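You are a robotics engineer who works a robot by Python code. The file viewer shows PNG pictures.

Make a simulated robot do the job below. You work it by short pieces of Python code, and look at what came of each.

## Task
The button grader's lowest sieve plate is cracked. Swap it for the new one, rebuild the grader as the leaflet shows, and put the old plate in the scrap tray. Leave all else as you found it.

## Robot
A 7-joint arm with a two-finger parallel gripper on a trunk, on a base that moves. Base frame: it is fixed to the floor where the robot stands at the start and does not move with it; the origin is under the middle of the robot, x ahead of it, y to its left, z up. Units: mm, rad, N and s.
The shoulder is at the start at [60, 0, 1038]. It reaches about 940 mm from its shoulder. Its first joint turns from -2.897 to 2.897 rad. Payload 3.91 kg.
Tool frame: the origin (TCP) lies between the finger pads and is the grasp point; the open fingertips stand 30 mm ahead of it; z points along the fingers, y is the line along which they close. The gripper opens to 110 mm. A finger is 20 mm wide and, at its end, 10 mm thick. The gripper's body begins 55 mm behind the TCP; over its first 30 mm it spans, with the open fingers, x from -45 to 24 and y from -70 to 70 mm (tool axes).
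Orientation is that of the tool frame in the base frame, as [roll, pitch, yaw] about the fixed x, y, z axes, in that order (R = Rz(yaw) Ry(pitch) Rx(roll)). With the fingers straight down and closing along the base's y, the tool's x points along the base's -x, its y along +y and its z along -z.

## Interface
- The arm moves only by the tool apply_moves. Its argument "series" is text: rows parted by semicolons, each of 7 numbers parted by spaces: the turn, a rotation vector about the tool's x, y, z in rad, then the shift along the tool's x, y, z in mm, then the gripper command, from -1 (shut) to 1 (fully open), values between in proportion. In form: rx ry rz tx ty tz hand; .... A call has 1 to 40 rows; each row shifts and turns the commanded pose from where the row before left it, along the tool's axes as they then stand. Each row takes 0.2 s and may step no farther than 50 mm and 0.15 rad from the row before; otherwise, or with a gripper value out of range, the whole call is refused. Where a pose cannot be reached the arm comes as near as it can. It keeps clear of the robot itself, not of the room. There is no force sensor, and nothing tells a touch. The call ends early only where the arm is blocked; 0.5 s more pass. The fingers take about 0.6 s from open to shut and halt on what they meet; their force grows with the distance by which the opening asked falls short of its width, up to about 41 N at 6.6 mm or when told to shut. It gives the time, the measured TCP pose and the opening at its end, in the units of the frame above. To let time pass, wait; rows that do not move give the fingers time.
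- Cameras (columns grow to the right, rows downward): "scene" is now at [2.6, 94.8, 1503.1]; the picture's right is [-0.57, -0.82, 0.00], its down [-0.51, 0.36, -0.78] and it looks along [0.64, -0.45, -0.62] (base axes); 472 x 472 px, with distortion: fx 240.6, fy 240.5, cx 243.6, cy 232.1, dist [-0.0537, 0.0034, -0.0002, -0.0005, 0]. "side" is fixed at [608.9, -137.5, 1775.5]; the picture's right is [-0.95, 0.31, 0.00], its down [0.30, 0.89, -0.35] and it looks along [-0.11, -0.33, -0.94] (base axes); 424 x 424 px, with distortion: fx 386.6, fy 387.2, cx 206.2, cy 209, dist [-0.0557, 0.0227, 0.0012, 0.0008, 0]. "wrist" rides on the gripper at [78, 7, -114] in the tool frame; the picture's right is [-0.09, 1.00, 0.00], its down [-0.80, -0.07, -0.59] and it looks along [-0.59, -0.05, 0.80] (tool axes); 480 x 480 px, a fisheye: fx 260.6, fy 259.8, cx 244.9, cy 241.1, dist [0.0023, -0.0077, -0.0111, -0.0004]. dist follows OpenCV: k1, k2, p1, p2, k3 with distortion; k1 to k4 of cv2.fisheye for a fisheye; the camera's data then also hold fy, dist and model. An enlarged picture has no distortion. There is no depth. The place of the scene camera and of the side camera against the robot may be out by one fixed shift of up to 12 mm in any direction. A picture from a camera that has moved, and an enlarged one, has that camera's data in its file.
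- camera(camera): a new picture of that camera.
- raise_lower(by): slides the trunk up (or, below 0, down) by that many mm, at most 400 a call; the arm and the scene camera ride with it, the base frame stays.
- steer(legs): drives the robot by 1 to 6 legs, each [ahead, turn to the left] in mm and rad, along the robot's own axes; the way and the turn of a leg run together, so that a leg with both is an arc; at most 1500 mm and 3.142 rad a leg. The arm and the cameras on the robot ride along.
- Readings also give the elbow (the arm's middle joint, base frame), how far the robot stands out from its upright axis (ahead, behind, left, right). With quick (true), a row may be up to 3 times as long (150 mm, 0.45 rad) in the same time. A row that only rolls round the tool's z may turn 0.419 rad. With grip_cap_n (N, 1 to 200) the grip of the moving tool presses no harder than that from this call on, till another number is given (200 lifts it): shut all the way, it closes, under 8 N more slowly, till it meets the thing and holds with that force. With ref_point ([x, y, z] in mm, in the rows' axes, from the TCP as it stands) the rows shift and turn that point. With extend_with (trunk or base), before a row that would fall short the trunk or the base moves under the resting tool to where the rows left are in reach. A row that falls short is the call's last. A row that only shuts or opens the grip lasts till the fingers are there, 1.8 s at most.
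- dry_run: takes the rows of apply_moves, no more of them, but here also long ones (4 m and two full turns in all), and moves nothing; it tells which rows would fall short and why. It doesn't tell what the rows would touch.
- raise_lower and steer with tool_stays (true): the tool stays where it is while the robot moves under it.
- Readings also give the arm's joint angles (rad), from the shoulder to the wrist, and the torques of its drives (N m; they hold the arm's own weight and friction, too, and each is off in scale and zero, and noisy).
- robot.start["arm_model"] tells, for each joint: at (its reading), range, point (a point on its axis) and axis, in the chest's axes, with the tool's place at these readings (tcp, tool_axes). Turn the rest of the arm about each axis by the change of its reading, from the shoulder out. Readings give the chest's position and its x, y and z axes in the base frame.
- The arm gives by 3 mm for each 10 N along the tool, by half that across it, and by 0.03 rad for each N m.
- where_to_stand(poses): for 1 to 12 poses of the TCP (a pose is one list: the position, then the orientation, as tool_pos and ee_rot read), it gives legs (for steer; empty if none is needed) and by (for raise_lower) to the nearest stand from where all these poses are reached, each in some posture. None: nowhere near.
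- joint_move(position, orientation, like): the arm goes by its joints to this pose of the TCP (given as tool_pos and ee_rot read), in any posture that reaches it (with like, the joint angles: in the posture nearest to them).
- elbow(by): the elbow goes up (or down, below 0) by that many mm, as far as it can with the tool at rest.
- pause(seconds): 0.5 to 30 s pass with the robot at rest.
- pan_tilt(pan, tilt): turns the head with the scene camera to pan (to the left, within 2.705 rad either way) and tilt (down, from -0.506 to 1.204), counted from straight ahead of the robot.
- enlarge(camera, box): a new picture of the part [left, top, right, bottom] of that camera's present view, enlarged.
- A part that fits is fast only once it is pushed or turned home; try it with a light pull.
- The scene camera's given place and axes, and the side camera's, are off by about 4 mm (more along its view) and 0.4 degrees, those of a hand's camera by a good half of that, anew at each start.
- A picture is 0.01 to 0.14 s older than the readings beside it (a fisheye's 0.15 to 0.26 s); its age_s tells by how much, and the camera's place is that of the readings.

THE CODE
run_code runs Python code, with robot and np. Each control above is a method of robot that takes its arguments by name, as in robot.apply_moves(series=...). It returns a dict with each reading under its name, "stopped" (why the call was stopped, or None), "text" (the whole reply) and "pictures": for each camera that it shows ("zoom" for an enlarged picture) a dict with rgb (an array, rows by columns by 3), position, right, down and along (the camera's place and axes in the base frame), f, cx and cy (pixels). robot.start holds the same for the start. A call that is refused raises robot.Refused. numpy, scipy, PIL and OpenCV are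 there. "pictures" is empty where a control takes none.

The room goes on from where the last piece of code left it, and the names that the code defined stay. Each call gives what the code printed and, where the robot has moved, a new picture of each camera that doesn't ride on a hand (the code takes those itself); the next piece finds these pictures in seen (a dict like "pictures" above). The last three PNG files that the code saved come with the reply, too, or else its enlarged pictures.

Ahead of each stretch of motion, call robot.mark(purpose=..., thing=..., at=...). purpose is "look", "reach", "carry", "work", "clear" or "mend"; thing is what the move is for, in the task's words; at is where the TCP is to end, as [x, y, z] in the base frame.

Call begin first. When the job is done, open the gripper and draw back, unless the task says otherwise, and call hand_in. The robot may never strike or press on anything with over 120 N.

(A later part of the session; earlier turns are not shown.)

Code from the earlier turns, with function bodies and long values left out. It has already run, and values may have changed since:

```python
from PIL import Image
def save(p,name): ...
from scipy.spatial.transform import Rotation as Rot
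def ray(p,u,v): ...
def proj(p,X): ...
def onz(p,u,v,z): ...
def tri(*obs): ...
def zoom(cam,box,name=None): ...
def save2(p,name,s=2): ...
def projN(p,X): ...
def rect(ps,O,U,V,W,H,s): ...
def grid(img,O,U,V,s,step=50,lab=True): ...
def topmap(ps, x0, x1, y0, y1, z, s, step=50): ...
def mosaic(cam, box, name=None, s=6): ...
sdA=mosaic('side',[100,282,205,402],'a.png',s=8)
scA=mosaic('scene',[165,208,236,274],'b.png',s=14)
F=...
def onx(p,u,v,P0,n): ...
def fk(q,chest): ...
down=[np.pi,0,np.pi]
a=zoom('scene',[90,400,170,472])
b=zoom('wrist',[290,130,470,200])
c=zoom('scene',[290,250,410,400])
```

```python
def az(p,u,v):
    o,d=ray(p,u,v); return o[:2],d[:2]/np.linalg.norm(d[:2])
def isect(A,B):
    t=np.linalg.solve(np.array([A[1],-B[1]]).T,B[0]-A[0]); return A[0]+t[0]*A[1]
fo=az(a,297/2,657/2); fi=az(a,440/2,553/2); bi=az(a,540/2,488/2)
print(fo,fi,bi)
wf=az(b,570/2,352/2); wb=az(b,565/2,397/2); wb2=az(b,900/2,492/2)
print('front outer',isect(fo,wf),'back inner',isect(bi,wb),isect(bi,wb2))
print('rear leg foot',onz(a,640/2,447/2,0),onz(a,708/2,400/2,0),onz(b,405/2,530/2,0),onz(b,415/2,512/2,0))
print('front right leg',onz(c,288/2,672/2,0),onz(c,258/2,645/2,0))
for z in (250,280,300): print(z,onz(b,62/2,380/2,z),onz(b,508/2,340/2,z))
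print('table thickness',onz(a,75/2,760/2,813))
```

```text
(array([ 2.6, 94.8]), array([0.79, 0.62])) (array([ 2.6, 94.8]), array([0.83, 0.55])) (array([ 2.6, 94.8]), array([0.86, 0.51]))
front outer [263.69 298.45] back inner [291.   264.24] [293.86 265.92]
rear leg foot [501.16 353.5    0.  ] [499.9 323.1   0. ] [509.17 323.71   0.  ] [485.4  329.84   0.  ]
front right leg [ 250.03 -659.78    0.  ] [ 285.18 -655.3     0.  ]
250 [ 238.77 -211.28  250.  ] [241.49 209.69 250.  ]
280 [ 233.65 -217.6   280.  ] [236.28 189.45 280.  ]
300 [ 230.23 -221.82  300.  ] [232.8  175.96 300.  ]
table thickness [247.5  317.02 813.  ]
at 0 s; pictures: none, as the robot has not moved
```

```python
robot.mark(purpose='reach',thing='nut of the button grader',at=[715,-267,970])
r=robot.raise_lower(by=120); print(r['text'])
r=robot.steer(legs=[[180,-0.10]]); print(r['text'])
```

```text
time_s: 2.1
tool_pos: [161.0, -408.3, 1164.6]
ee_rot: [3.141, 0.0, -3.141]
width: 110.2
joint angles: [0.75, 0.222, -0.658, 1.955, 0.159, 1.016, -1.482]
joint torques: [-0.56, -11.89, -1.01, -7.99, -0.06, -0.04, 0.05]
elbow: [124.9, -93.7, 1520.3]
trunk travel left (down, up): [-603.0, 7.0]
robot x, y, heading: [0.7, 0.7, -0.005]
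stands out: [250.0, 250.0, 258.0, 479.0]
chest position: [-0.7, 0.8, 1157.5]
chest axes: [[1.0, 0.0, 0.0001], [0.0, 1.0, -0.0001], [-0.0001, 0.0001, 1.0]]
head pan, tilt: [-0.609, 0.67]
time_s: 3.9
tool_pos: [300.2, -432.3, 1164.9]
ee_rot: [3.141, 0.0, 3.041]
width: 110.2
joint angles: [0.75, 0.22, -0.658, 1.955, 0.157, 1.018, -1.48]
joint torques: [-0.32, -11.52, -0.62, -7.76, -0.02, -0.15, 0.0]
elbow: [294.4, -113.6, 1522.2]
trunk travel left (down, up): [-602.0, 8.0]
robot x, y, heading: [181.5, -10.3, -0.1]
stands out: [251.0, 250.0, 258.0, 479.0]
chest position: [179.4, -8.3, 1157.4]
chest axes: [[0.9951, -0.0985, -0.0003], [0.0985, 0.9951, 0.0001], [0.0003, -0.0001, 1.0]]
head pan, tilt: [-0.609, 0.67]
at 4 s; pictures: scene, side
```

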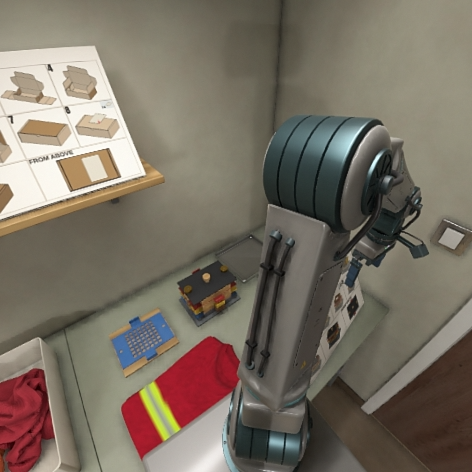

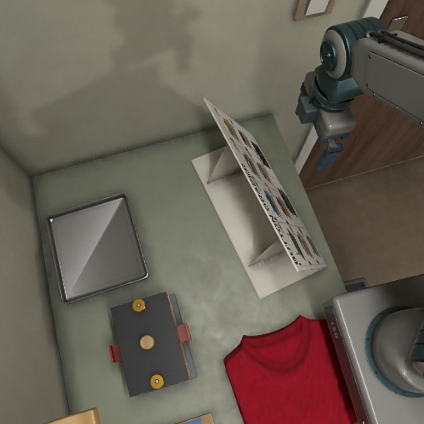

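```python
scB=mosaic('scene',[175,262,245,330],s=12); scN=mosaic('scene',[105,305,185,380],s=12)
def Ryaw(yaw,tilt=None):
    R=Rot.from_euler('xyz',[np.pi,0,yaw])
    if tilt is not None: R=Rot.from_rotvec(tilt)*R
    return R
class St: pass
cmd=St(); cmd.p=np.array(r['tool_pos'],float); cmd.R=Rot.from_euler('xyz',r['ee_rot']); cmd.w=110.
last=r
def plan(wps,v=40,blend=30,av=0.13,ease=True):
    """wps: (pos,R or None,width or None[,v]) ; returns list of (p,R,w)"""
    P=[cmd.p];Rs=[cmd.R];W=[cmd.w];Vs=[v]
    for w in wps:
        P.append(np.array(w[0],float)); Rs.append(w[1] if len(w)>1 and w[1] is not None else Rs[-1]); W.append(w[2] if len(w)>2 and w[2] is not None else W[-1]); Vs.append(w[3] if len(w)>3 else v)
    n=len(P)-1; L=[np.linalg.norm(P[i+1]-P[i]) for i in range(n)]
    bl=blend if hasattr(blend,'__len__') else [blend]*(n-1)
    rad=[0]+[min(bl[i-1],L[i-1]*0.5,L[i]*0.5) for i in range(1,n)]+[0]
    def at(s):
        i=min(int(s),n-1); f=s-i; p=P[i]+(P[i+1]-P[i])*f; d=f*L[i]
        k=None
        if rad[i]>0 and d<rad[i]: k=i; t=0.5+0.5*d/rad[i]
        elif rad[i+1]>0 and L[i]-d<rad[i+1]: k=i+1; t=0.5-0.5*(L[i]-d)/rad[k]
        if k is not None:
            A=P[k]+(P[k-1]-P[k])/L[k-1]*rad[k]; B=P[k]+(P[k+1]-P[k])/L[k]*rad[k]
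            p=(1-t)**2*A+2*t*(1-t)*P[k]+t*t*B
        R=Rs[i]*Rot.from_rotvec((Rs[i].inv()*Rs[i+1]).as_rotvec()*f)
        return p,R,W[i]+(W[i+1]-W[i])*f,Vs[i+1]
    ss=np.linspace(0,n,n*80+1); smp=[at(s) for s in ss]
    ds=np.array([max(np.linalg.norm(smp[j+1][0]-smp[j][0]),(smp[j][1].inv()*smp[j+1][1]).magnitude()/av*v,1e-4) for j in range(len(ss)-1)])
    vl=np.array([min(smp[j][3],smp[j+1][3]) for j in range(len(ss)-1)],float)
    acc=14.
    if ease:
        vl[0]=min(vl[0],4);vl[-1]=min(vl[-1],4)
        for j in range(1,len(vl)): vl[j]=min(vl[j],np.sqrt(vl[j-1]**2+2*acc*ds[j]))
        for j in range(len(vl)-2,-1,-1): vl[j]=min(vl[j],np.sqrt(vl[j+1]**2+2*acc*ds[j]))
    T=np.concatenate([[0],np.cumsum(ds/vl)]); N=max(1,int(np.ceil(T[-1])))
    return [at(float(np.interp(T[-1]*k/N,T,ss)))[:3] for k in range(1,N+1)]
def rows(tr):
    p,R=cmd.p,cmd.R; out=[]
    for q,Q,w in tr:
        rv=(R.inv()*Q).as_rotvec(); t=R.inv().apply(q-p)
        out.append('%.5f %.5f %.5f %.3f %.3f %.3f %.4f'%(*rv,*t,np.clip(w/55-1,-1,1))); p,R=q,Q
    return out
def status(r):
    p=np.array(r['tool_pos']); R=Rot.from_euler('xyz',r['ee_rot'])
    print('t',r['time_s'],'pos',p,'err',p-cmd.p,'rot err mrad',(R*cmd.R.inv()).as_rotvec()*1000,'w',r['width'],'elbow',r['elbow'],'chest z',r['chest position'][2],'stopped',r['stopped'])
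    print('   q',r['joint angles'],'tau',r['joint torques'])
def run(tr,dry=False,**kw):
    global last
    rw=rows(tr)
    if dry:
        print(len(rw),'rows;',robot.dry_run(series=';'.join(rw[:40]))['text']); return
    for i in range(0,len(rw),40):
        r=robot.apply_moves(series=';'.join(rw[i:i+40]),**kw); last=r
        if r['stopped']:
            print('STOPPED',r['text']); cmd.p=np.array(r['tool_pos'],float); cmd.R=Rot.from_euler('xyz',r['ee_rot']); raise RuntimeError('stopped')
    cmd.p,cmd.R,cmd.w=tr[-1]; status(r); return r
def go(wps,v=40,blend=30,dry=False,**kw): return run(plan(wps,v,blend),dry,**kw)
def grip(w,**kw): return run([(cmd.p,cmd.R,w)],**kw)
GY=-0.028; R0=Ryaw(-np.pi/2+GY)
wps=[([520,-400,1160],Ryaw(-2.35),85),([660,-330,1090],R0,60)]
go(wps,v=45,blend=80,dry=True)
go(wps,v=45,blend=80)
w1=robot.camera(camera='wrist')['pictures']['wrist']; save2(w1,'a.png')
```

```text
17 rows; every row is in reach
t 8.0 pos [ 658.4 -328.2 1089.2] err [-1.6  1.8 -0.8] rot err mrad [ 0.04  1.59 -0.2 ] w 60.0 elbow [423.1, -134.0, 1466.6] chest z 1157.4 stopped None
   q [0.461, 0.513, -0.112, 1.691, 0.066, 0.941, -2.239] tau [-0.11, -19.13, 0.23, -7.32, 0.02, -0.21, -0.04]
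at 8 s; pictures: scene, side, a.png
```

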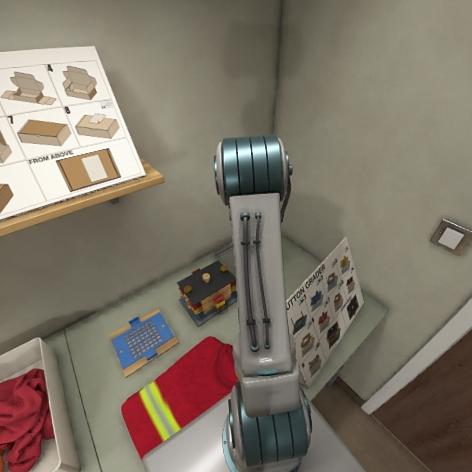

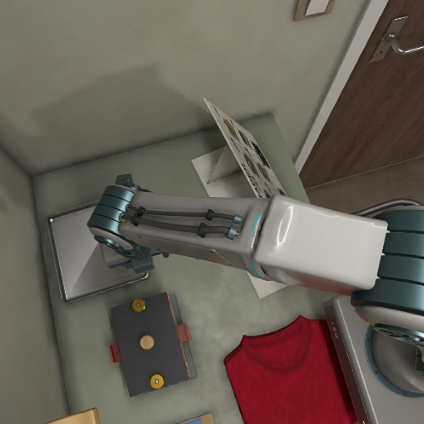

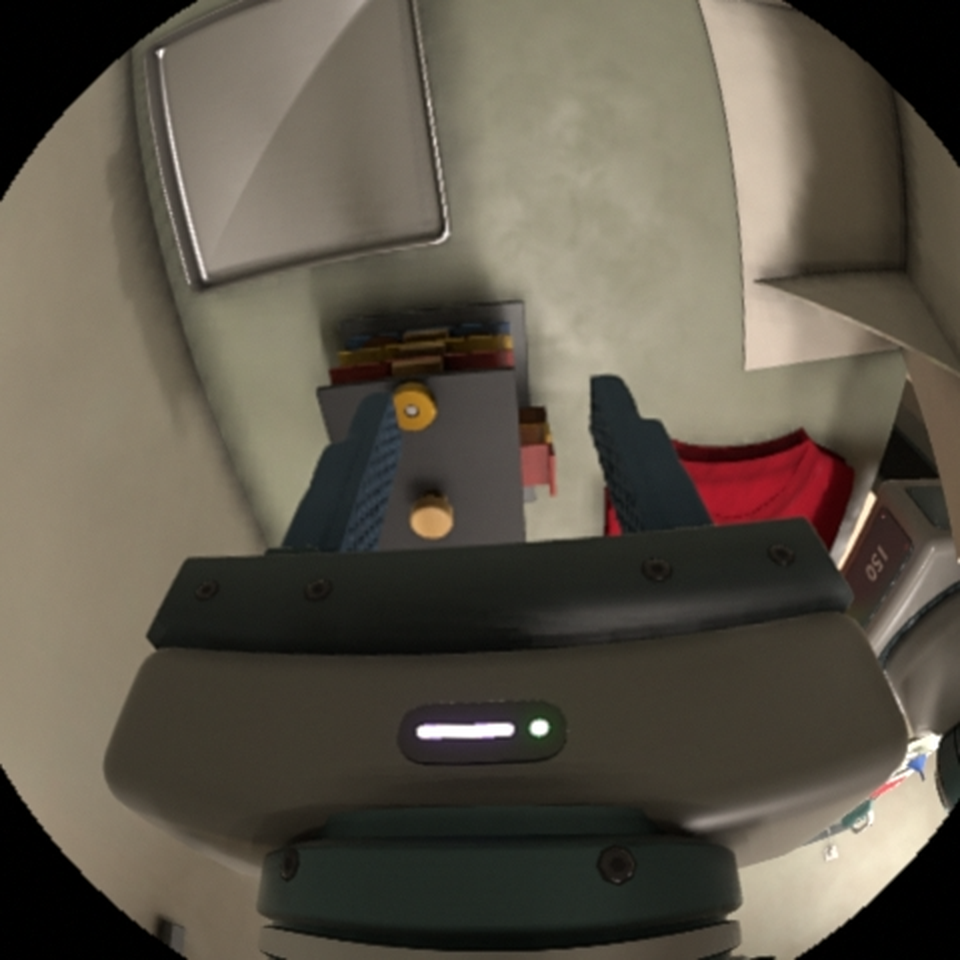

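```python
def wz(box,name=None):
    p=zoom('wrist',box,name); p['tp']=np.array(last['tool_pos']); p['tR']=Rot.from_euler('xyz',last['ee_rot']); return p
w1a=wz([150,135,290,275]); save2(w1a,'a.png')
w1b=wz([270,160,350,240]); save2(w1b,'b.png')
w1c=wz([155,165,235,245]); save2(w1c,'c.png')
for p in (w1,w1a): print({k:(np.round(v,4).tolist()) for k,v in p.items() if k not in('rgb','tR','model')})
```

```text
{'position': [649.5, -406.3, 1203.4], 'right': [-0.9935, 0.1144, -0.0005], 'down': [0.0918, 0.8001, 0.5929], 'along': [0.0682, 0.589, -0.8053], 'f': 260.6, 'cx': 244.9, 'cy': 241.1, 'fy': 259.8, 'dist': [0.0023, -0.0077, -0.0111, -0.0004], 'age_s': 0.174}
{'position': [649.5, -406.3, 1203.4], 'right': [-0.9935, 0.1144, -0.0005], 'down': [0.0918, 0.8001, 0.5929], 'along': [0.0682, 0.589, -0.8053], 'f': 810.5, 'cx': 329.2, 'cy': 368.3, 'age_s': 0.174, 'tp': [658.4, -328.2, 1089.2]}
at 8 s; pictures: a.png, b.png, c.png
```

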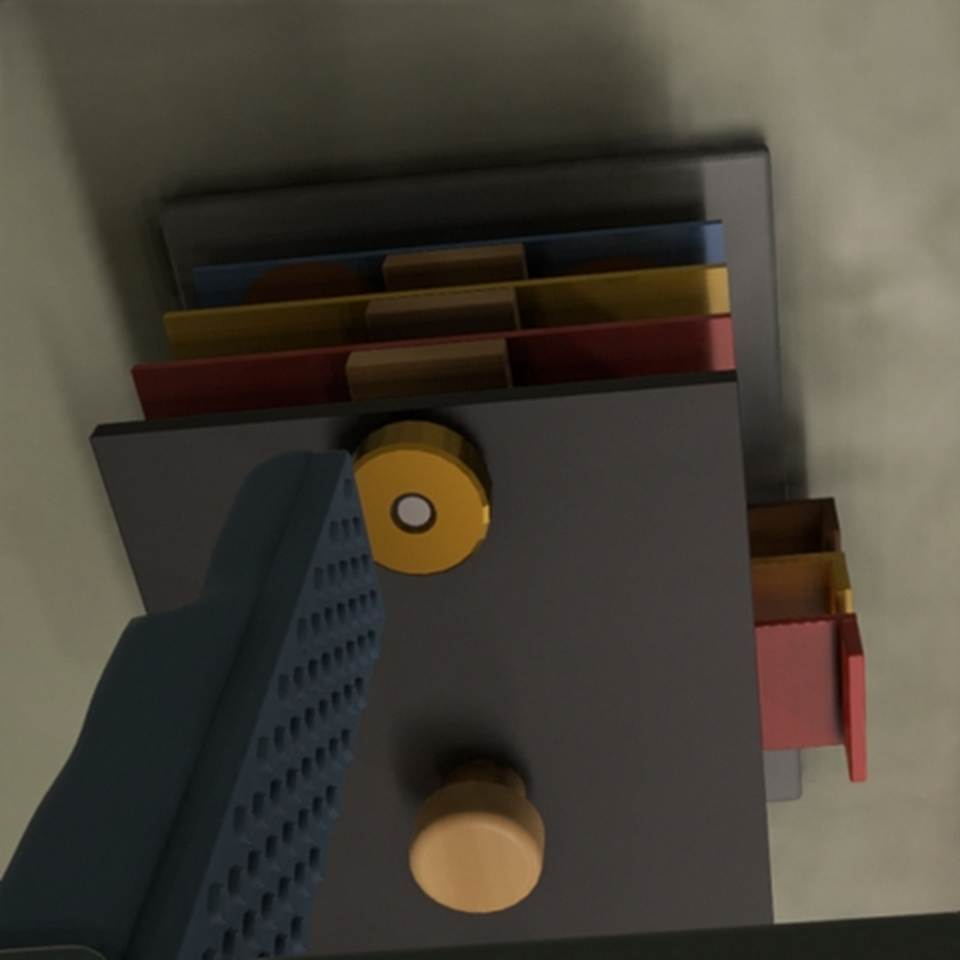

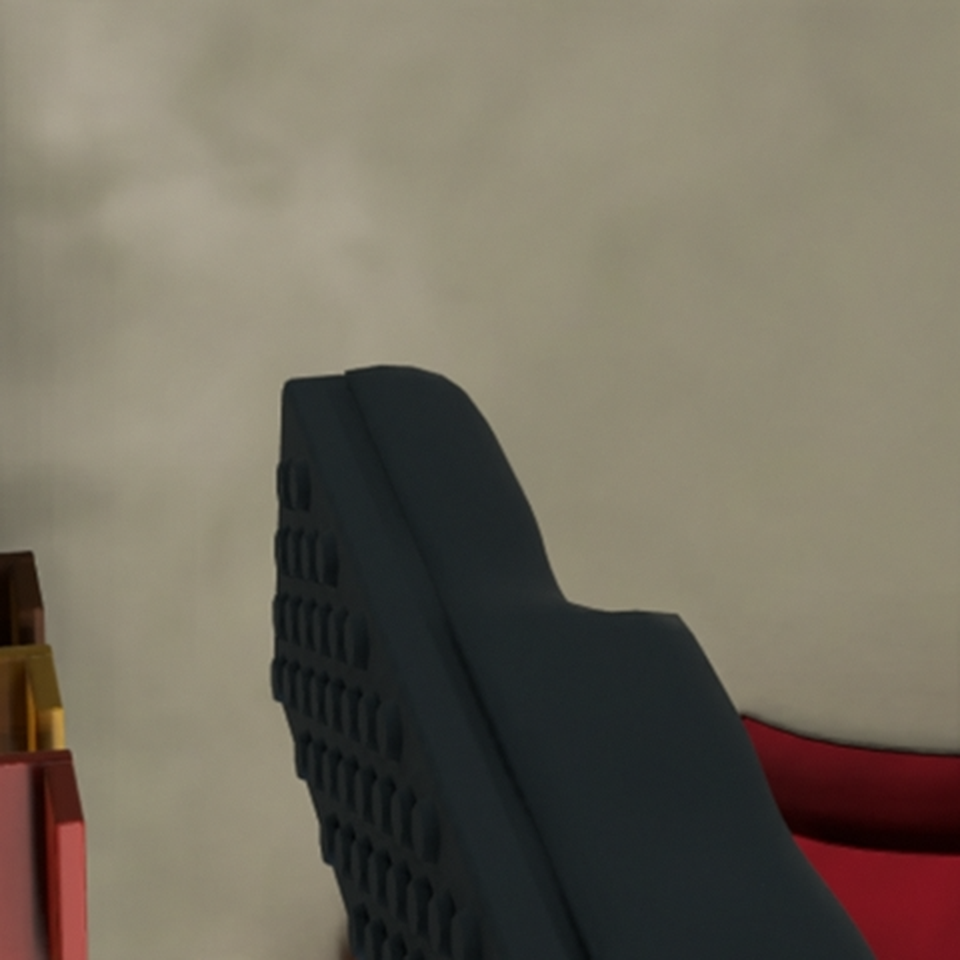

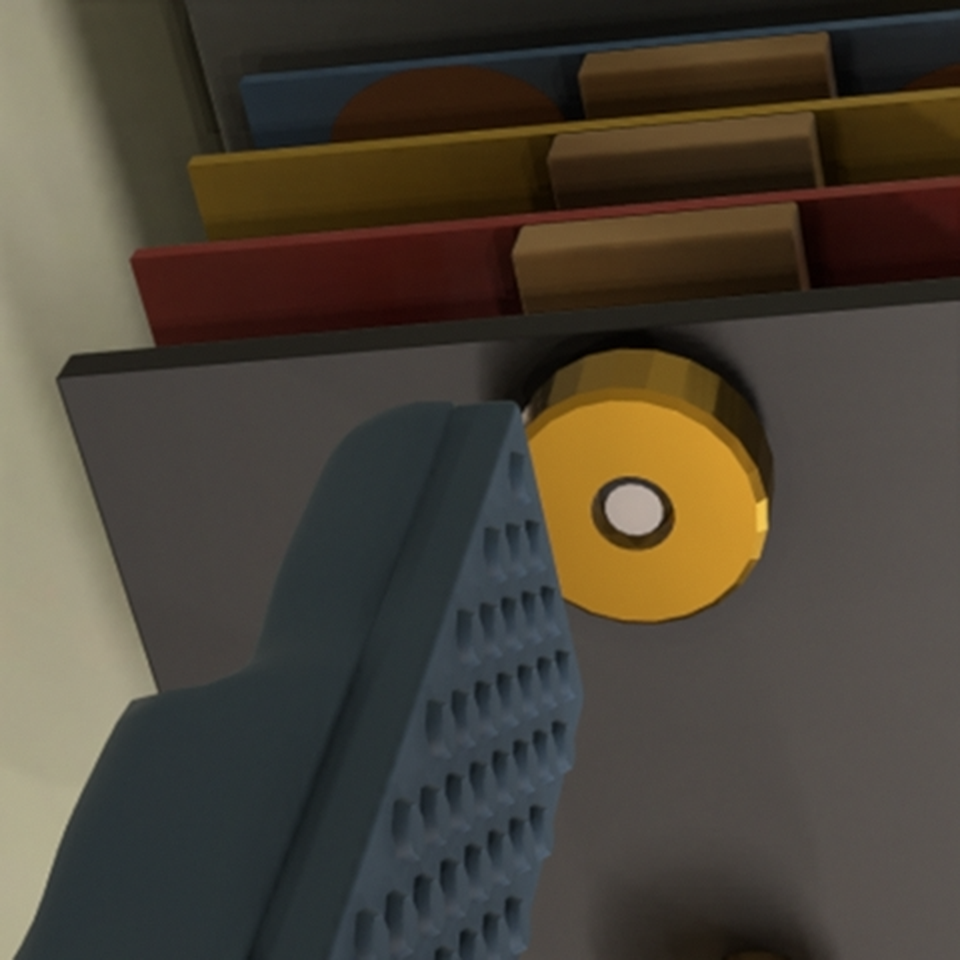

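```python
def totool(p,X): return p['tR'].inv().apply(np.array(X)-p['tp'])
def fromtool(p,x): return p['tR'].apply(x)+p['tp']
print('cam in tool',totool(w1a,w1a['position']),w1a['tR'].inv().apply(np.array([w1a['right'],w1a['down'],w1a['along']])).round(4).tolist())
for p,uv,x in [(w1c,(516,403),(10,-30,30)),(w1c,(583,700),(-10,-30,30)),(w1b,(285,381),(10,30,30)),(w1b,(272,695),(-10,30,30))]:
    print(proj(p,fromtool(p,x))*2,uv, totool(p,onz(p,uv[0]/2,uv[1]/2,p['tp'][2]-30)))
H=lambda p,u,v:(p,(u-0.5)/2,(v-0.5)/2)
print('postB',onz(*H(w1a,413.5,510.5),949), tri(H(w1a,413.5,510.5),(sdA,320,187.5)),tri(H(w1a,413.5,510.5),(scA,714,135)))
for z in (925,930,935,940):
    A=onz(*H(w1a,91,437),z);B=onz(*H(w1a,737,381),z); print(z,A,B,np.linalg.norm(A-B),np.arctan2(*(A-B)[1::-1]))
print('leaflet foot corner',onz(w1,746/2,369/2,815))
```

```text
cam in tool [  78.32    6.88 -114.19] [[-0.0863, 0.9963, 0.0021], [-0.8024, -0.0683, -0.593], [-0.5907, -0.0528, 0.8052]]
[512.85 397.61] (516, 403) [  9.68 -29.88  29.95]
[580.71 705.16] (583, 700) [ -9.64 -29.79  29.95]
[254.07 383.42] (285, 381) [ 9.97 31.73 30.05]
[245.79 690.78] (272, 695) [-10.47  31.59  30.05]
postB [ 708.44 -274.58  949.  ] (array([ 712.8 , -270.85,  941.44]), [2.57, 2.57]) (array([ 713.12, -269.06,  947.43]), [5.64, 5.64])
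925 [ 771.   -284.34  925.  ] [ 649.55 -281.69  925.  ] 121.47574282455577 -0.021777892475701187
930 [ 768.81 -286.53  930.  ] [ 649.55 -283.93  930.  ] 119.29406640888493 -0.02177789247570213
935 [ 766.63 -288.72  935.  ] [ 649.55 -286.17  935.  ] 117.11238999321408 -0.021777892475701652
940 [ 764.45 -290.91  940.  ] [ 649.55 -288.41  940.  ] 114.930713577543 -0.021777892475701693
leaflet foot corner [ 446.58 -218.82  815.  ]
at 8 s; pictures: none, as the robot has not moved
```

```python
go([([711,-272,1015],R0,50),([711,-272,995],R0,46)],v=40,blend=30)
w2a=wz([120,110,370,290]); save2(w2a,'a.png')
w2b=wz([200,140,300,240]); save2(w2b,'b.png')
```

```text
t 9.9 pos [ 710.4 -270.6  994.7] err [-0.6  1.4 -0.3] rot err mrad [ 0.1   3.59 -1.2 ] w 45.9 elbow [481.3, -130.9, 1428.1] chest z 1157.8 stopped None
   q [0.328, 0.686, -0.098, 1.702, 0.087, 0.761, -2.108] tau [0.0, -20.97, 0.1, -6.71, 0.02, -0.19, 0.0]
at 10 s; pictures: scene, side, a.png, b.png
```

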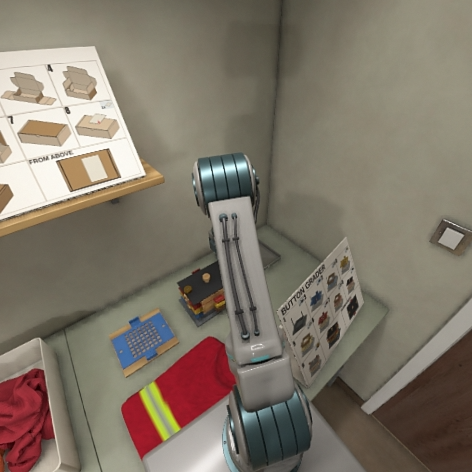

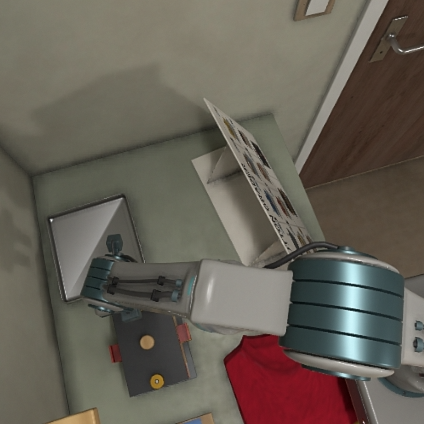

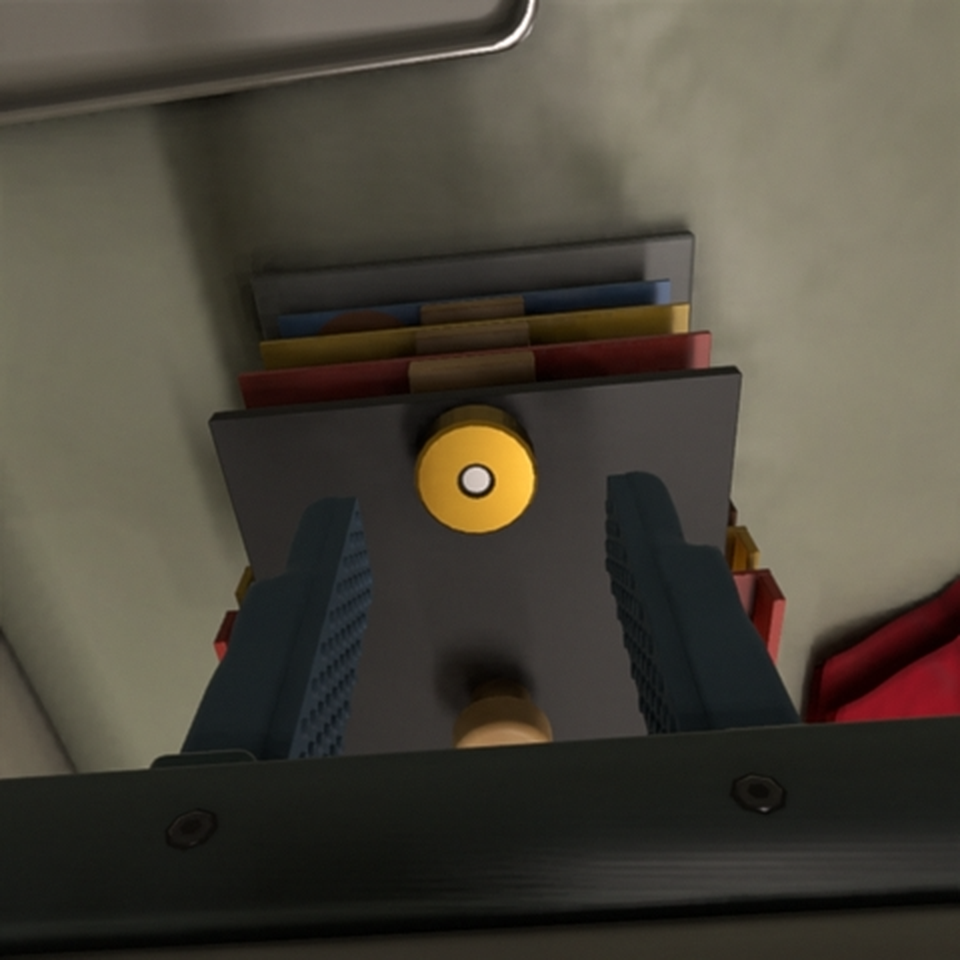

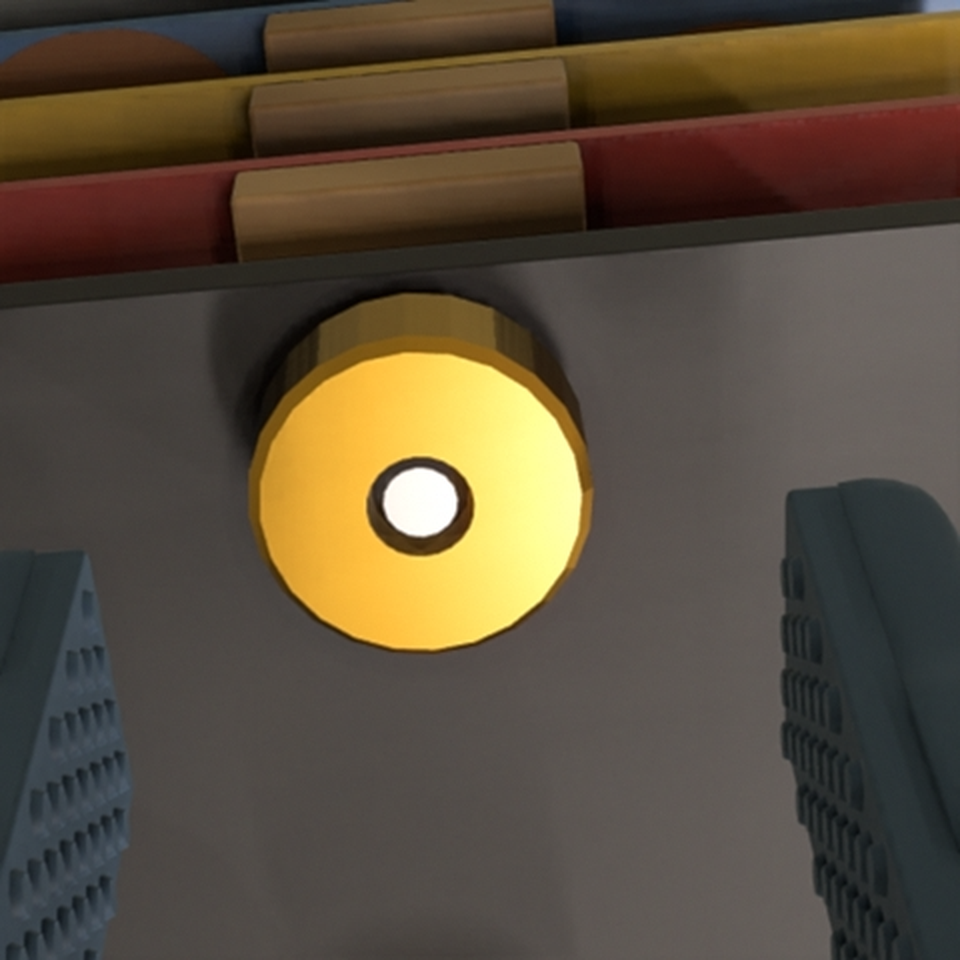

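```python
from scipy.optimize import least_squares
OBS=[] # (camkind, pic, name, u, v, sigma px)
def add(kind,p,d,half=False,s=1.0):
    for n,(u,v) in d.items():
        if half: u,v=(u-0.5)/2,(v-0.5)/2
        OBS.append((kind,p,n,u,v,s))
add('scene',scA,{n:v[0] for n,v in F.items()},s=2.5); add('side',sdA,{n:v[1] for n,v in F.items()},s=1.5)
add('wrist',w1a,dict(postB=(413.5,510.5),lid4=(91,437),lid3=(737,381),redR=(731,317),redBk=(133,370),yelR=(727,268),yelBk=(165,316),blueR=(722,223),blueBk=(194,270),baseR=(769,152),baseBk=(162,207),redlipL=(866,779),redlipR=(864,654)),True)
add('wrist',w2a,dict(postB=(476.5,480),lid4=(209,423),lid3=(742,374),redR=(711,334),redBk=(240,377),yelR=(689,306),yelBk=(260,344),blueR=(670,282),blueBk=(279,317),baseR=(694,236),baseBk=(252,276),redlipR=(785,598)),True,0.7)
add('wrist',w2b,dict(postB=(421,501.5)),True)
FING=[(w1c,(516,403),(10,-30,30)),(w1c,(583,700),(-10,-30,30)),(w1b,(285,381),(10,30,30)),(w1b,(272,695),(-10,30,30)),(w2b,(84,552),(10,-22.95,30)),(w2b,(788,492),(10,22.95,30))]
def corr(p,kind,C,dp=None):
    q=dict(p); c=C[kind]
    if kind=='wrist':
        dR=Rot.from_rotvec(p['tR'].apply(c[3:])); q['position']=p['position']+p['tR'].apply(c[:3])
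    else:
        dR=Rot.from_rotvec(c[3:]); q['position']=p['position']+c[:3]+C['shift']
    if dp is not None: q['position']=q['position']+dp
    for k in('right','down','along'): q[k]=dR.apply(p[k])
    return q
def bundle(verbose=True):
    names=sorted({o[2] for o in OBS}); 
    X0=[tri(*[(o[1],o[3],o[4]) for o in OBS if o[2]==n])[0] for n in names]
    poses=sorted({tuple(o[1]['tp']) for o in OBS if o[0]=='wrist'})
    def un(x):
        C=dict(scene=x[0:6],side=x[6:12],wrist=x[12:18],shift=x[18:21]); return C,x[21],x[22:22+3*len(poses)].reshape(-1,3),x[22+3*len(poses):].reshape(-1,3)
    def f(x):
        C,pad,dps,X=un(x); res=[]
        for k,p,n,u,v,s in OBS:
            res+=list((proj(corr(p,k,C,dps[poses.index(tuple(p['tp']))] if k=='wrist' else None),X[names.index(n)])-[u,v])/s)
        for p,uv,t in FING:
            t=np.array(t,float); t[1]+=np.sign(t[1])*pad
            res+=list((proj(corr(p,'wrist',C),fromtool(p,t))-(np.array(uv)-0.5)/2)/2.5)
        for k in('scene','side'): res+=list(C[k][:3]/3)+list(C[k][3:]/0.005)
        res+=list(C['wrist'][:3]/1.5)+list(C['wrist'][3:]/0.003)+list(C['shift']/7)+[pad/1]+list(dps.ravel()/0.3)
        return np.array(res)
    s=least_squares(f,np.concatenate([np.zeros(22+3*len(poses)),np.ravel(X0)]),x_scale='jac')
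    C,pad,dps,X=un(s.x)
    if verbose:
        print('rms',np.sqrt(np.mean(s.fun**2)),'pad',pad); 
        for k,v in C.items(): print(k,v[:3],v[3:]*1000)
        for n,x in zip(names,X): print(n,x)
    return C,dict(zip(names,X))
C,X=bundle()
print(tri(H(w1a,413.5,510.5),H(w2b,421,501.5)))
```

```text
rms 0.7164347779106531 pad 0.6526874160988352
scene [-1.71 -1.42 -2.04] [ 1.05  0.13 -0.02]
side [0.8  1.24 0.04] [ 1.33 -1.86  2.72]
wrist [-1.41 -0.42 -0.06] [-0.16  5.49  4.35]
shift [ -4.94  -0.95 -10.92] []
backlipL [ 799.98 -176.23  904.39]
backlipR [ 798.96 -211.29  904.22]
baseBk [ 783.41 -294.97  815.59]
baseL [643.27 -91.31 805.98]
baseR [ 637.88 -288.18  807.36]
blueBk [ 771.85 -286.98  840.06]
blueR [ 650.64 -281.18  833.75]
lid1 [ 778.45 -102.29  919.94]
lid2 [655.39 -98.9  919.4 ]
lid3 [ 650.57 -280.54  919.8 ]
lid4 [ 773.49 -284.14  920.42]
postA [ 716.87 -114.03  934.  ]
postB [ 712.55 -268.97  934.63]
redBk [ 771.01 -286.82  896.46]
redL [655.42 -98.87 889.36]
redR [ 650.61 -280.8   889.24]
redlipL [ 630.3  -171.63  904.9 ]
redlipR [ 629.07 -206.77  904.32]
yelBk [ 772.35 -286.37  866.11]
yelL [655.38 -98.5  860.83]
yelR [ 650.34 -280.91  861.58]
(array([ 711.55, -269.44,  936.5 ]), [1.23, 1.23])
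at 10 s; pictures: none, as the robot has not moved
```

```python
go([([712.8,-270.3,962],R0,44)],v=25)
w3a=wz([120,110,370,290]); save2(w3a,'a.png')
w3b=wz([200,160,300,260]); save2(w3b,'b.png')
```

```text
t 11.2 pos [ 712.2 -269.   962.4] err [-0.6  1.3  0.4] rot err mrad [ 0.1   3.59 -1.2 ] w 44.0 elbow [495.0, -137.0, 1411.1] chest z 1157.8 stopped None
   q [0.332, 0.745, -0.087, 1.707, 0.089, 0.696, -2.107] tau [-0.16, -21.28, 0.05, -6.58, 0.03, -0.13, -0.07]
at 11 s; pictures: scene, side, a.png, b.png
```

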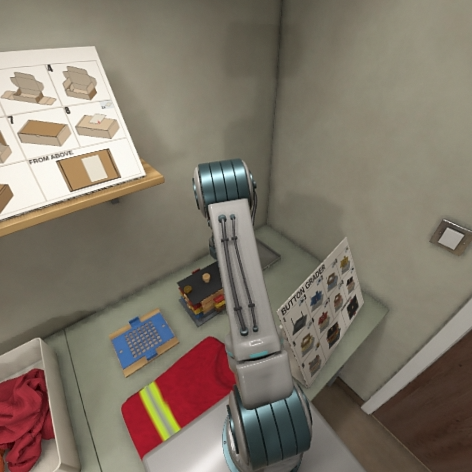

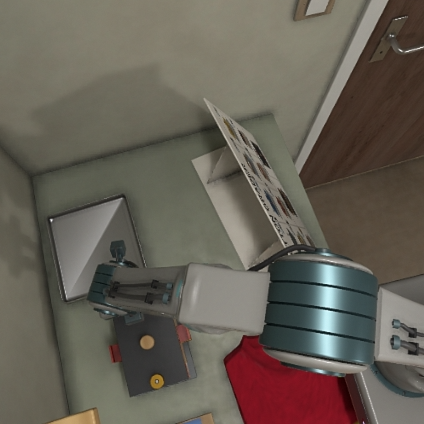

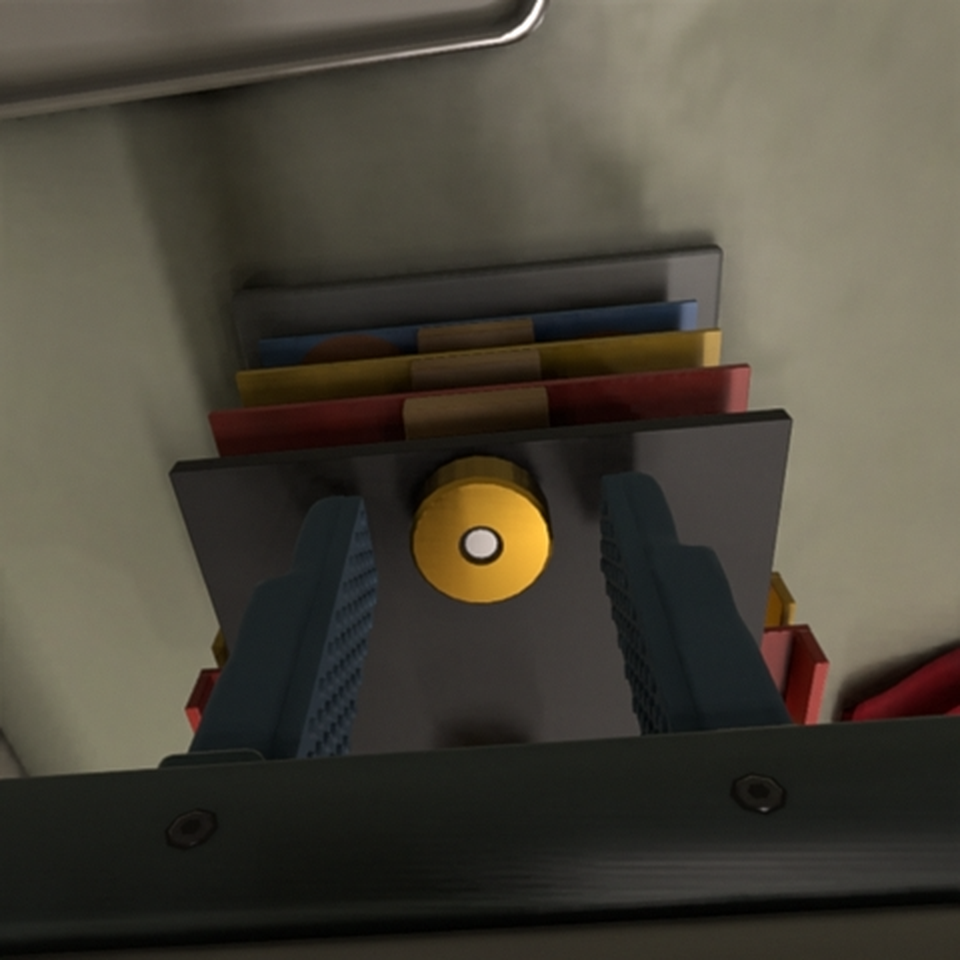

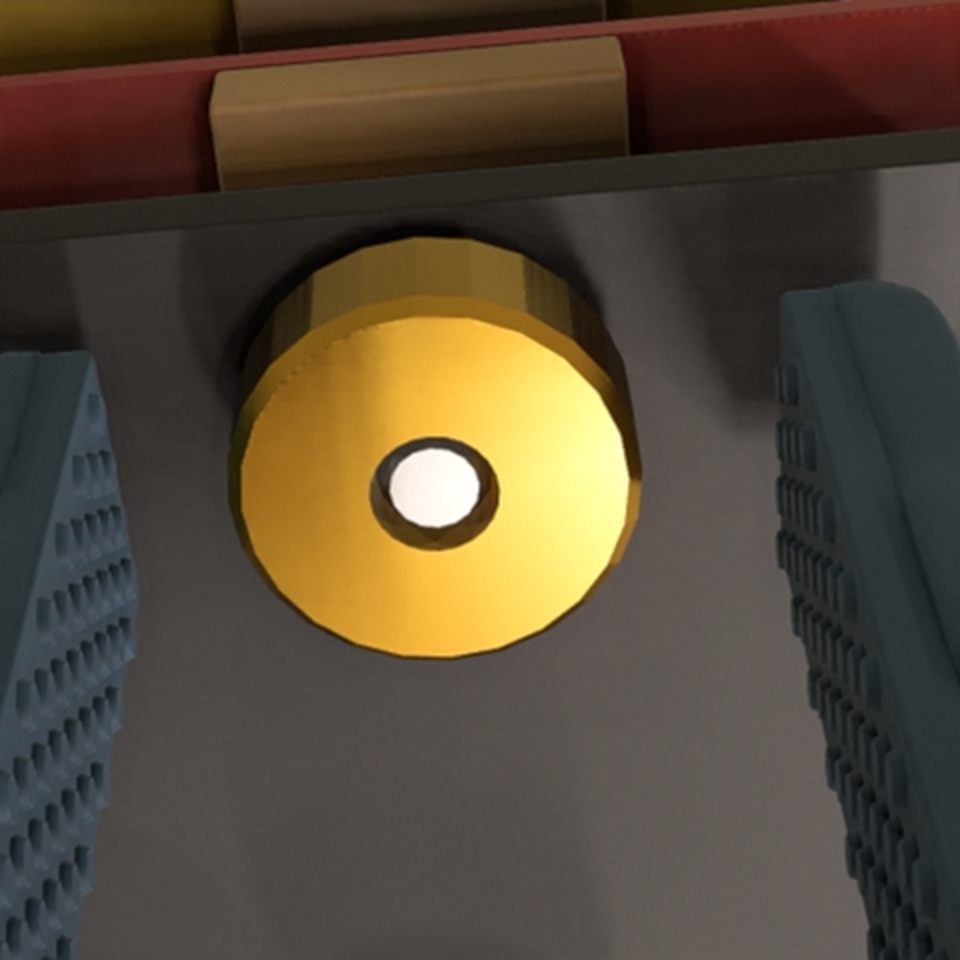

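```python
add('wrist',w3a,dict(postB=(481,543.5),lid4=(170,474),lid3=(792,419),redR=(750,367),redBk=(208,415),yelR=(720,331),yelBk=(236,374),blueR=(697,301),blueBk=(258,342),baseR=(722,249),baseBk=(234,294),redlipR=(829,662)),True,0.7)
add('wrist',w3b,dict(postB=(435,487)),True)
FING+=[(w3b,(92,352),(10,-22,30)),(w3b,(783,293),(10,22,30))]
C,X=bundle()
print(tri(H(w1a,413.5,510.5),H(w2b,421,501.5),H(w3b,435,487)),tri(H(w2b,421,501.5),H(w3b,435,487)))
for k,p,n,u,v,s in OBS:
    if k=='wrist': print(n,proj(corr(p,k,C),X[n])-[u,v],end='; ')
```

```text
rms 0.7151867025113215 pad 0.555032920985063
scene [-2.23 -1.08 -2.1 ] [ 1.64  0.72 -0.14]
side [1.13 1.18 0.31] [ 1.21 -2.86  2.52]
wrist [-1.58 -0.1   0.27] [1.23 5.07 4.99]
shift [-5.97  0.57 -9.75] []
backlipL [ 800.85 -175.05  902.83]
backlipR [ 799.83 -210.25  902.63]
baseBk [ 784.08 -294.18  813.46]
baseL [643.67 -89.81 804.09]
baseR [ 638.19 -287.39  805.42]
blueBk [ 772.95 -286.05  837.92]
blueR [ 650.98 -280.54  832.24]
lid1 [ 779.22 -100.85  918.53]
lid2 [655.71 -97.42 918.09]
lid3 [ 650.79 -279.7   918.37]
lid4 [ 774.27 -283.35  918.95]
postA [ 717.39 -112.61  932.7 ]
postB [ 712.99 -268.08  933.42]
redBk [ 771.78 -286.24  895.16]
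redL [655.76 -97.39 887.9 ]
redR [ 650.87 -279.98  887.66]
redlipL [ 630.53 -170.4   903.46]
redlipR [ 629.33 -205.62  902.86]
yelBk [ 773.18 -285.61  864.38]
yelL [655.76 -97.02 859.22]
yelR [ 650.75 -280.08  859.66]
(array([ 712.29, -267.86,  933.04]), [1.4, 1.18, 0.55]) (array([ 711.76, -274.48,  944.48]), [0.35, 0.35])
postB [-0.6  -2.28]; lid4 [-0.46 -1.98]; lid3 [-0.58 -1.61]; redR [-0.58 -1.34]; redBk [-0.95 -1.48]; yelR [-0.47 -1.56]; yelBk [-0.84 -1.39]; blueR [-0.43 -1.08]; blueBk [-0.84 -1.04]; baseR [-0.42 -1.34]; baseBk [-0.27 -1.39]; redlipL [-1.46  0.05]; redlipR [-1.5  -1.42]; postB [-0.43  1.62]; lid4 [0.21 1.72]; lid3 [-1.04  1.78]; redR [-0.83  1.64]; redBk [-0.25  1.26]; yelR [-0.68  1.18]; yelBk [0.09 1.36]; blueR [-0.52  0.89]; blueBk [-0.31  1.4 ]; baseR [-0.46  0.85]; baseBk [0.71 1.24]; redlipR [-0.18  1.58]; postB [-1.14  5.53]; postB [ 1.27 -0.63]; lid4 [ 0.76 -0.48]; lid3 [ 1.42 -0.64]; redR [ 1.17 -0.45]; redBk [ 0.98 -0.19]; yelR [ 1.54 -0.37]; yelBk [ 0.58 -0.35]; blueR [ 0.9  -0.14]; blueBk [ 0.91 -0.61]; baseR [ 0.87 -0.34]; baseBk [-0.36 -0.28]; redlipR [ 1.34 -0.38]; postB [ 2.96 -1.74];
at 11 s; pictures: none, as the robot has not moved
```

```python
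LEVEL=[('lid1','lid2'),('lid2','lid3'),('lid3','lid4'),('redR','redBk'),('redL','redR'),('yelR','yelBk'),('yelL','yelR'),('blueR','blueBk'),('baseR','baseBk'),('baseL','baseR'),('postA','postB'),('redlipL','backlipL')]
def corr(p,kind,C,dp=None):
    q=dict(p); c=C[kind]
    if kind=='wrist':
        dR=Rot.from_rotvec(p['tR'].apply(c[3:])); q['position']=p['position']+p['tR'].apply(c[:3])
        if dp is not None:
            d2=Rot.from_rotvec(dp[3:]); q['position']=p['tp']+d2.apply(q['position']-p['tp'])+dp[:3]; dR=d2*dR
    else:
        dR=Rot.from_rotvec(c[3:]); q['position']=p['position']+c[:3]+C['shift']
    for k in('right','down','along'): q[k]=dR.apply(p[k])
    return q
def bundle(verbose=True,sp=0.4,sr=0.002):
    names=sorted({o[2] for o in OBS}); 
    X0=[tri(*[(o[1],o[3],o[4]) for o in OBS if o[2]==n])[0] for n in names]
    poses=sorted({tuple(o[1]['tp']) for o in OBS if o[0]=='wrist'}); NP=6*len(poses)
    pics={id(o[1]):(o[0],o[1]) for o in OBS}
    for p,_,_ in FING: pics[id(p)]=('wrist',p)
    def un(x):
        C=dict(scene=x[0:6],side=x[6:12],wrist=x[12:18],shift=x[18:21]); return C,x[21],x[22:22+NP].reshape(-1,6),x[22+NP:].reshape(-1,3)
    def f(x):
        C,pad,dps,X=un(x); res=[]
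        cp={i:corr(p,k,C,dps[poses.index(tuple(p['tp']))] if k=='wrist' else None) for i,(k,p) in pics.items()}
        for k,p,n,u,v,s in OBS: res+=list((proj(cp[id(p)],X[names.index(n)])-[u,v])/s)
        for p,uv,t in FING:
            t=np.array(t,float); t[1]+=np.sign(t[1])*pad
            res+=list((proj(corr(p,'wrist',C),fromtool(p,t))-(np.array(uv)-0.5)/2)/2.5)
        for a_,b_ in LEVEL: res.append((X[names.index(a_)][2]-X[names.index(b_)][2])/0.3)
        for k in('scene','side'): res+=list(C[k][:3]/3)+list(C[k][3:]/0.005)
        res+=list(C['wrist'][:3]/1.5)+list(C['wrist'][3:]/0.003)+list(C['shift']/7)+[pad/1]+list(dps[:,:3].ravel()/sp)+list(dps[:,3:].ravel()/sr)
        return np.array(res)
    s=least_squares(f,np.concatenate([np.zeros(22+NP),np.ravel(X0)]),x_scale='jac')
    C,pad,dps,X=un(s.x); sd=np.sqrt(np.diag(np.linalg.inv(s.jac.T@s.jac)))[22+NP:].reshape(-1,3)
    if verbose:
        print('rms',np.sqrt(np.mean(s.fun**2)),'pad',pad); 
        for k,v in C.items(): print(k,v[:3],v[3:]*1000)
        for p,d in zip(poses,dps): print(np.array(p),d[:3],d[3:]*1000)
        for n,x,e in zip(names,X,sd): print(n,x,e)
    return C,dict(zip(names,X)),dict(zip(poses,dps))
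C,X,DP=bundle()
q=corr(w3b,'wrist',C,DP[tuple(w3b['tp'])]); print(totool(w3b,X['postB']))
```

```text
rms 0.6536909314546709 pad 0.5404754797721586
scene [-2.53 -1.05 -2.06] [2.68 1.05 0.04]
side [1.49 1.06 0.35] [ 2.19 -1.82  3.4 ]
wrist [-1.32 -0.33  0.48] [0.18 3.05 3.94]
shift [-5.66  0.04 -9.32] []
[ 658.4 -328.2 1089.2] [ 0.2  -0.41 -0.26] [-1.97  0.38 -2.72]
[ 710.4 -270.6  994.7] [0.28 0.62 0.21] [ 0.45 -0.12  0.74]
[ 712.2 -269.   962.4] [-0.46 -0.21  0.07] [ 0.24  0.32 -0.  ]
backlipL [ 800.58 -174.69  903.19] [0.83 1.12 1.62]
backlipR [ 799.74 -209.94  902.51] [0.87 1.03 2.  ]
baseBk [ 786.45 -292.1   805.01] [0.81 0.86 1.91]
baseL [643.2  -89.46 804.95] [0.81 1.39 1.89]
baseR [ 637.99 -287.11  805.  ] [0.55 0.83 1.88]
blueBk [ 774.6  -284.19  831.65] [0.96 1.04 2.84]
blueR [ 650.74 -280.21  831.64] [0.62 1.04 2.83]
lid1 [ 779.1  -100.53  918.33] [0.8  1.35 1.51]
lid2 [655.47 -97.19 918.31] [0.7  1.34 1.48]
lid3 [ 650.73 -279.63  918.3 ] [0.4  0.76 1.47]
lid4 [ 774.4  -283.11  918.35] [0.56 0.76 1.48]
postA [ 717.15 -112.35  933.03] [0.67 1.29 1.49]
postB [ 713.   -267.88  933.06] [0.33 0.79 1.47]
redBk [ 774.39 -283.64  887.61] [0.63 0.8  1.6 ]
redL [655.59 -97.14 887.63] [0.72 1.34 1.59]
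redR [ 650.78 -279.87  887.6 ] [0.43 0.77 1.57]
redlipL [ 630.46 -170.2   903.22] [0.56 1.09 1.6 ]
redlipR [ 629.17 -205.47  902.85] [0.5  0.97 1.5 ]
yelBk [ 774.63 -284.    859.43] [0.67 0.82 1.7 ]
yelL [655.47 -96.74 859.42] [0.74 1.34 1.68]
yelR [ 650.61 -279.89  859.43] [0.46 0.79 1.67]
[-1.15 -0.87 29.34]
at 11 s; pictures: none, as the robot has not moved
```

```python
A=onz(*H(q,229,490),932);B=onz(*H(q,642,475),932); print(A,B,np.linalg.norm(A-B),(A+B)/2)
ctr=(A+B)/2; Rn=np.linalg.norm(A-B)/2
for uv in [(425,238),(428,296),(430,316)]:
    print(onx(*H(q,*uv),ctr-[0,Rn,0],np.array([0,1,0])))
print('hole',onz(*H(q,370,495),933),onz(*H(q,500,490),933),'post',onz(*H(q,390,488),933),onz(*H(q,480,486),933))
print('far top edge',onz(*H(q,440,658),932.5))
```

```text
[ 726.93 -268.7   932.  ] [ 699.04 -266.48  932.  ] 27.976636160004727 [ 712.99 -267.59  932.  ]
[ 711.97 -281.58  923.74]
[ 711.79 -281.58  932.9 ]
[ 711.67 -281.58  935.88]
hole [ 717.4  -267.72  933.  ] [ 708.65 -267.05  933.  ] post [ 715.99 -268.09  933.  ] [ 709.96 -267.51  933.  ]
far top edge [ 714.27 -253.79  932.5 ]
at 11 s; pictures: none, as the robot has not moved
```

```python
robot.mark(purpose='reach',thing='right nut',at=[713,-268,954.5])
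go([([713.5,-269.0,954.2],R0,38)],v=15)
grip(0,grip_cap_n=12)
w4a=wz([120,110,370,290]); w4b=wz([200,160,300,260]); PB=cmd.p.copy()
robot.mark(purpose='work',thing='right nut',at=[713,-268,959.5])
go([(PB+[0,0,5],)],v=5)
w5a=wz([120,110,370,290]); w5b=wz([200,160,300,260])
def sbs(ps,name,s=1):
    im=Image.fromarray(np.hstack([p['rgb'] for p in ps])); im.resize((int(im.width*s),int(im.height*s)),Image.LANCZOS).save(name)
sbs([w4a,w5a],'a.png',1.5); sbs([w4b,w5b],'b.png',1.5)
```

```text
t 11.9 pos [ 711.1 -267.8  953.4] err [-2.4  1.2 -0.8] rot err mrad [ 0.1   3.59 -1.2 ] w 37.7 elbow [501.9, -138.4, 1409.3] chest z 1157.8 stopped None
   q [0.332, 0.757, -0.084, 1.709, 0.089, 0.681, -2.103] tau [0.22, -21.36, 0.42, -6.35, 0.04, -0.22, -0.04]
t 13.1 pos [ 712.2 -269.2  954.8] err [-1.3 -0.2  0.6] rot err mrad [-0.95  1.62 -1.2 ] w 27.5 elbow [501.9, -138.4, 1409.3] chest z 1157.9 stopped None
   q [0.332, 0.757, -0.084, 1.71, 0.089, 0.679, -2.103] tau [-0.66, -20.64, 0.02, -5.23, -0.03, 0.53, 0.01]
t 13.9 pos [ 712.6 -266.5  955.8] err [-0.9  2.5 -3.4] rot err mrad [ 0.1   3.59 -1.2 ] w 28.0 elbow [499.2, -138.3, 1410.5] chest z 1156.6 stopped None
   q [0.33, 0.754, -0.084, 1.712, 0.087, 0.682, -2.101] tau [-0.25, -25.15, -0.1, -6.7, -0.05, 0.65, 0.01]
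at 14 s; pictures: scene, side, a.png, b.png
```

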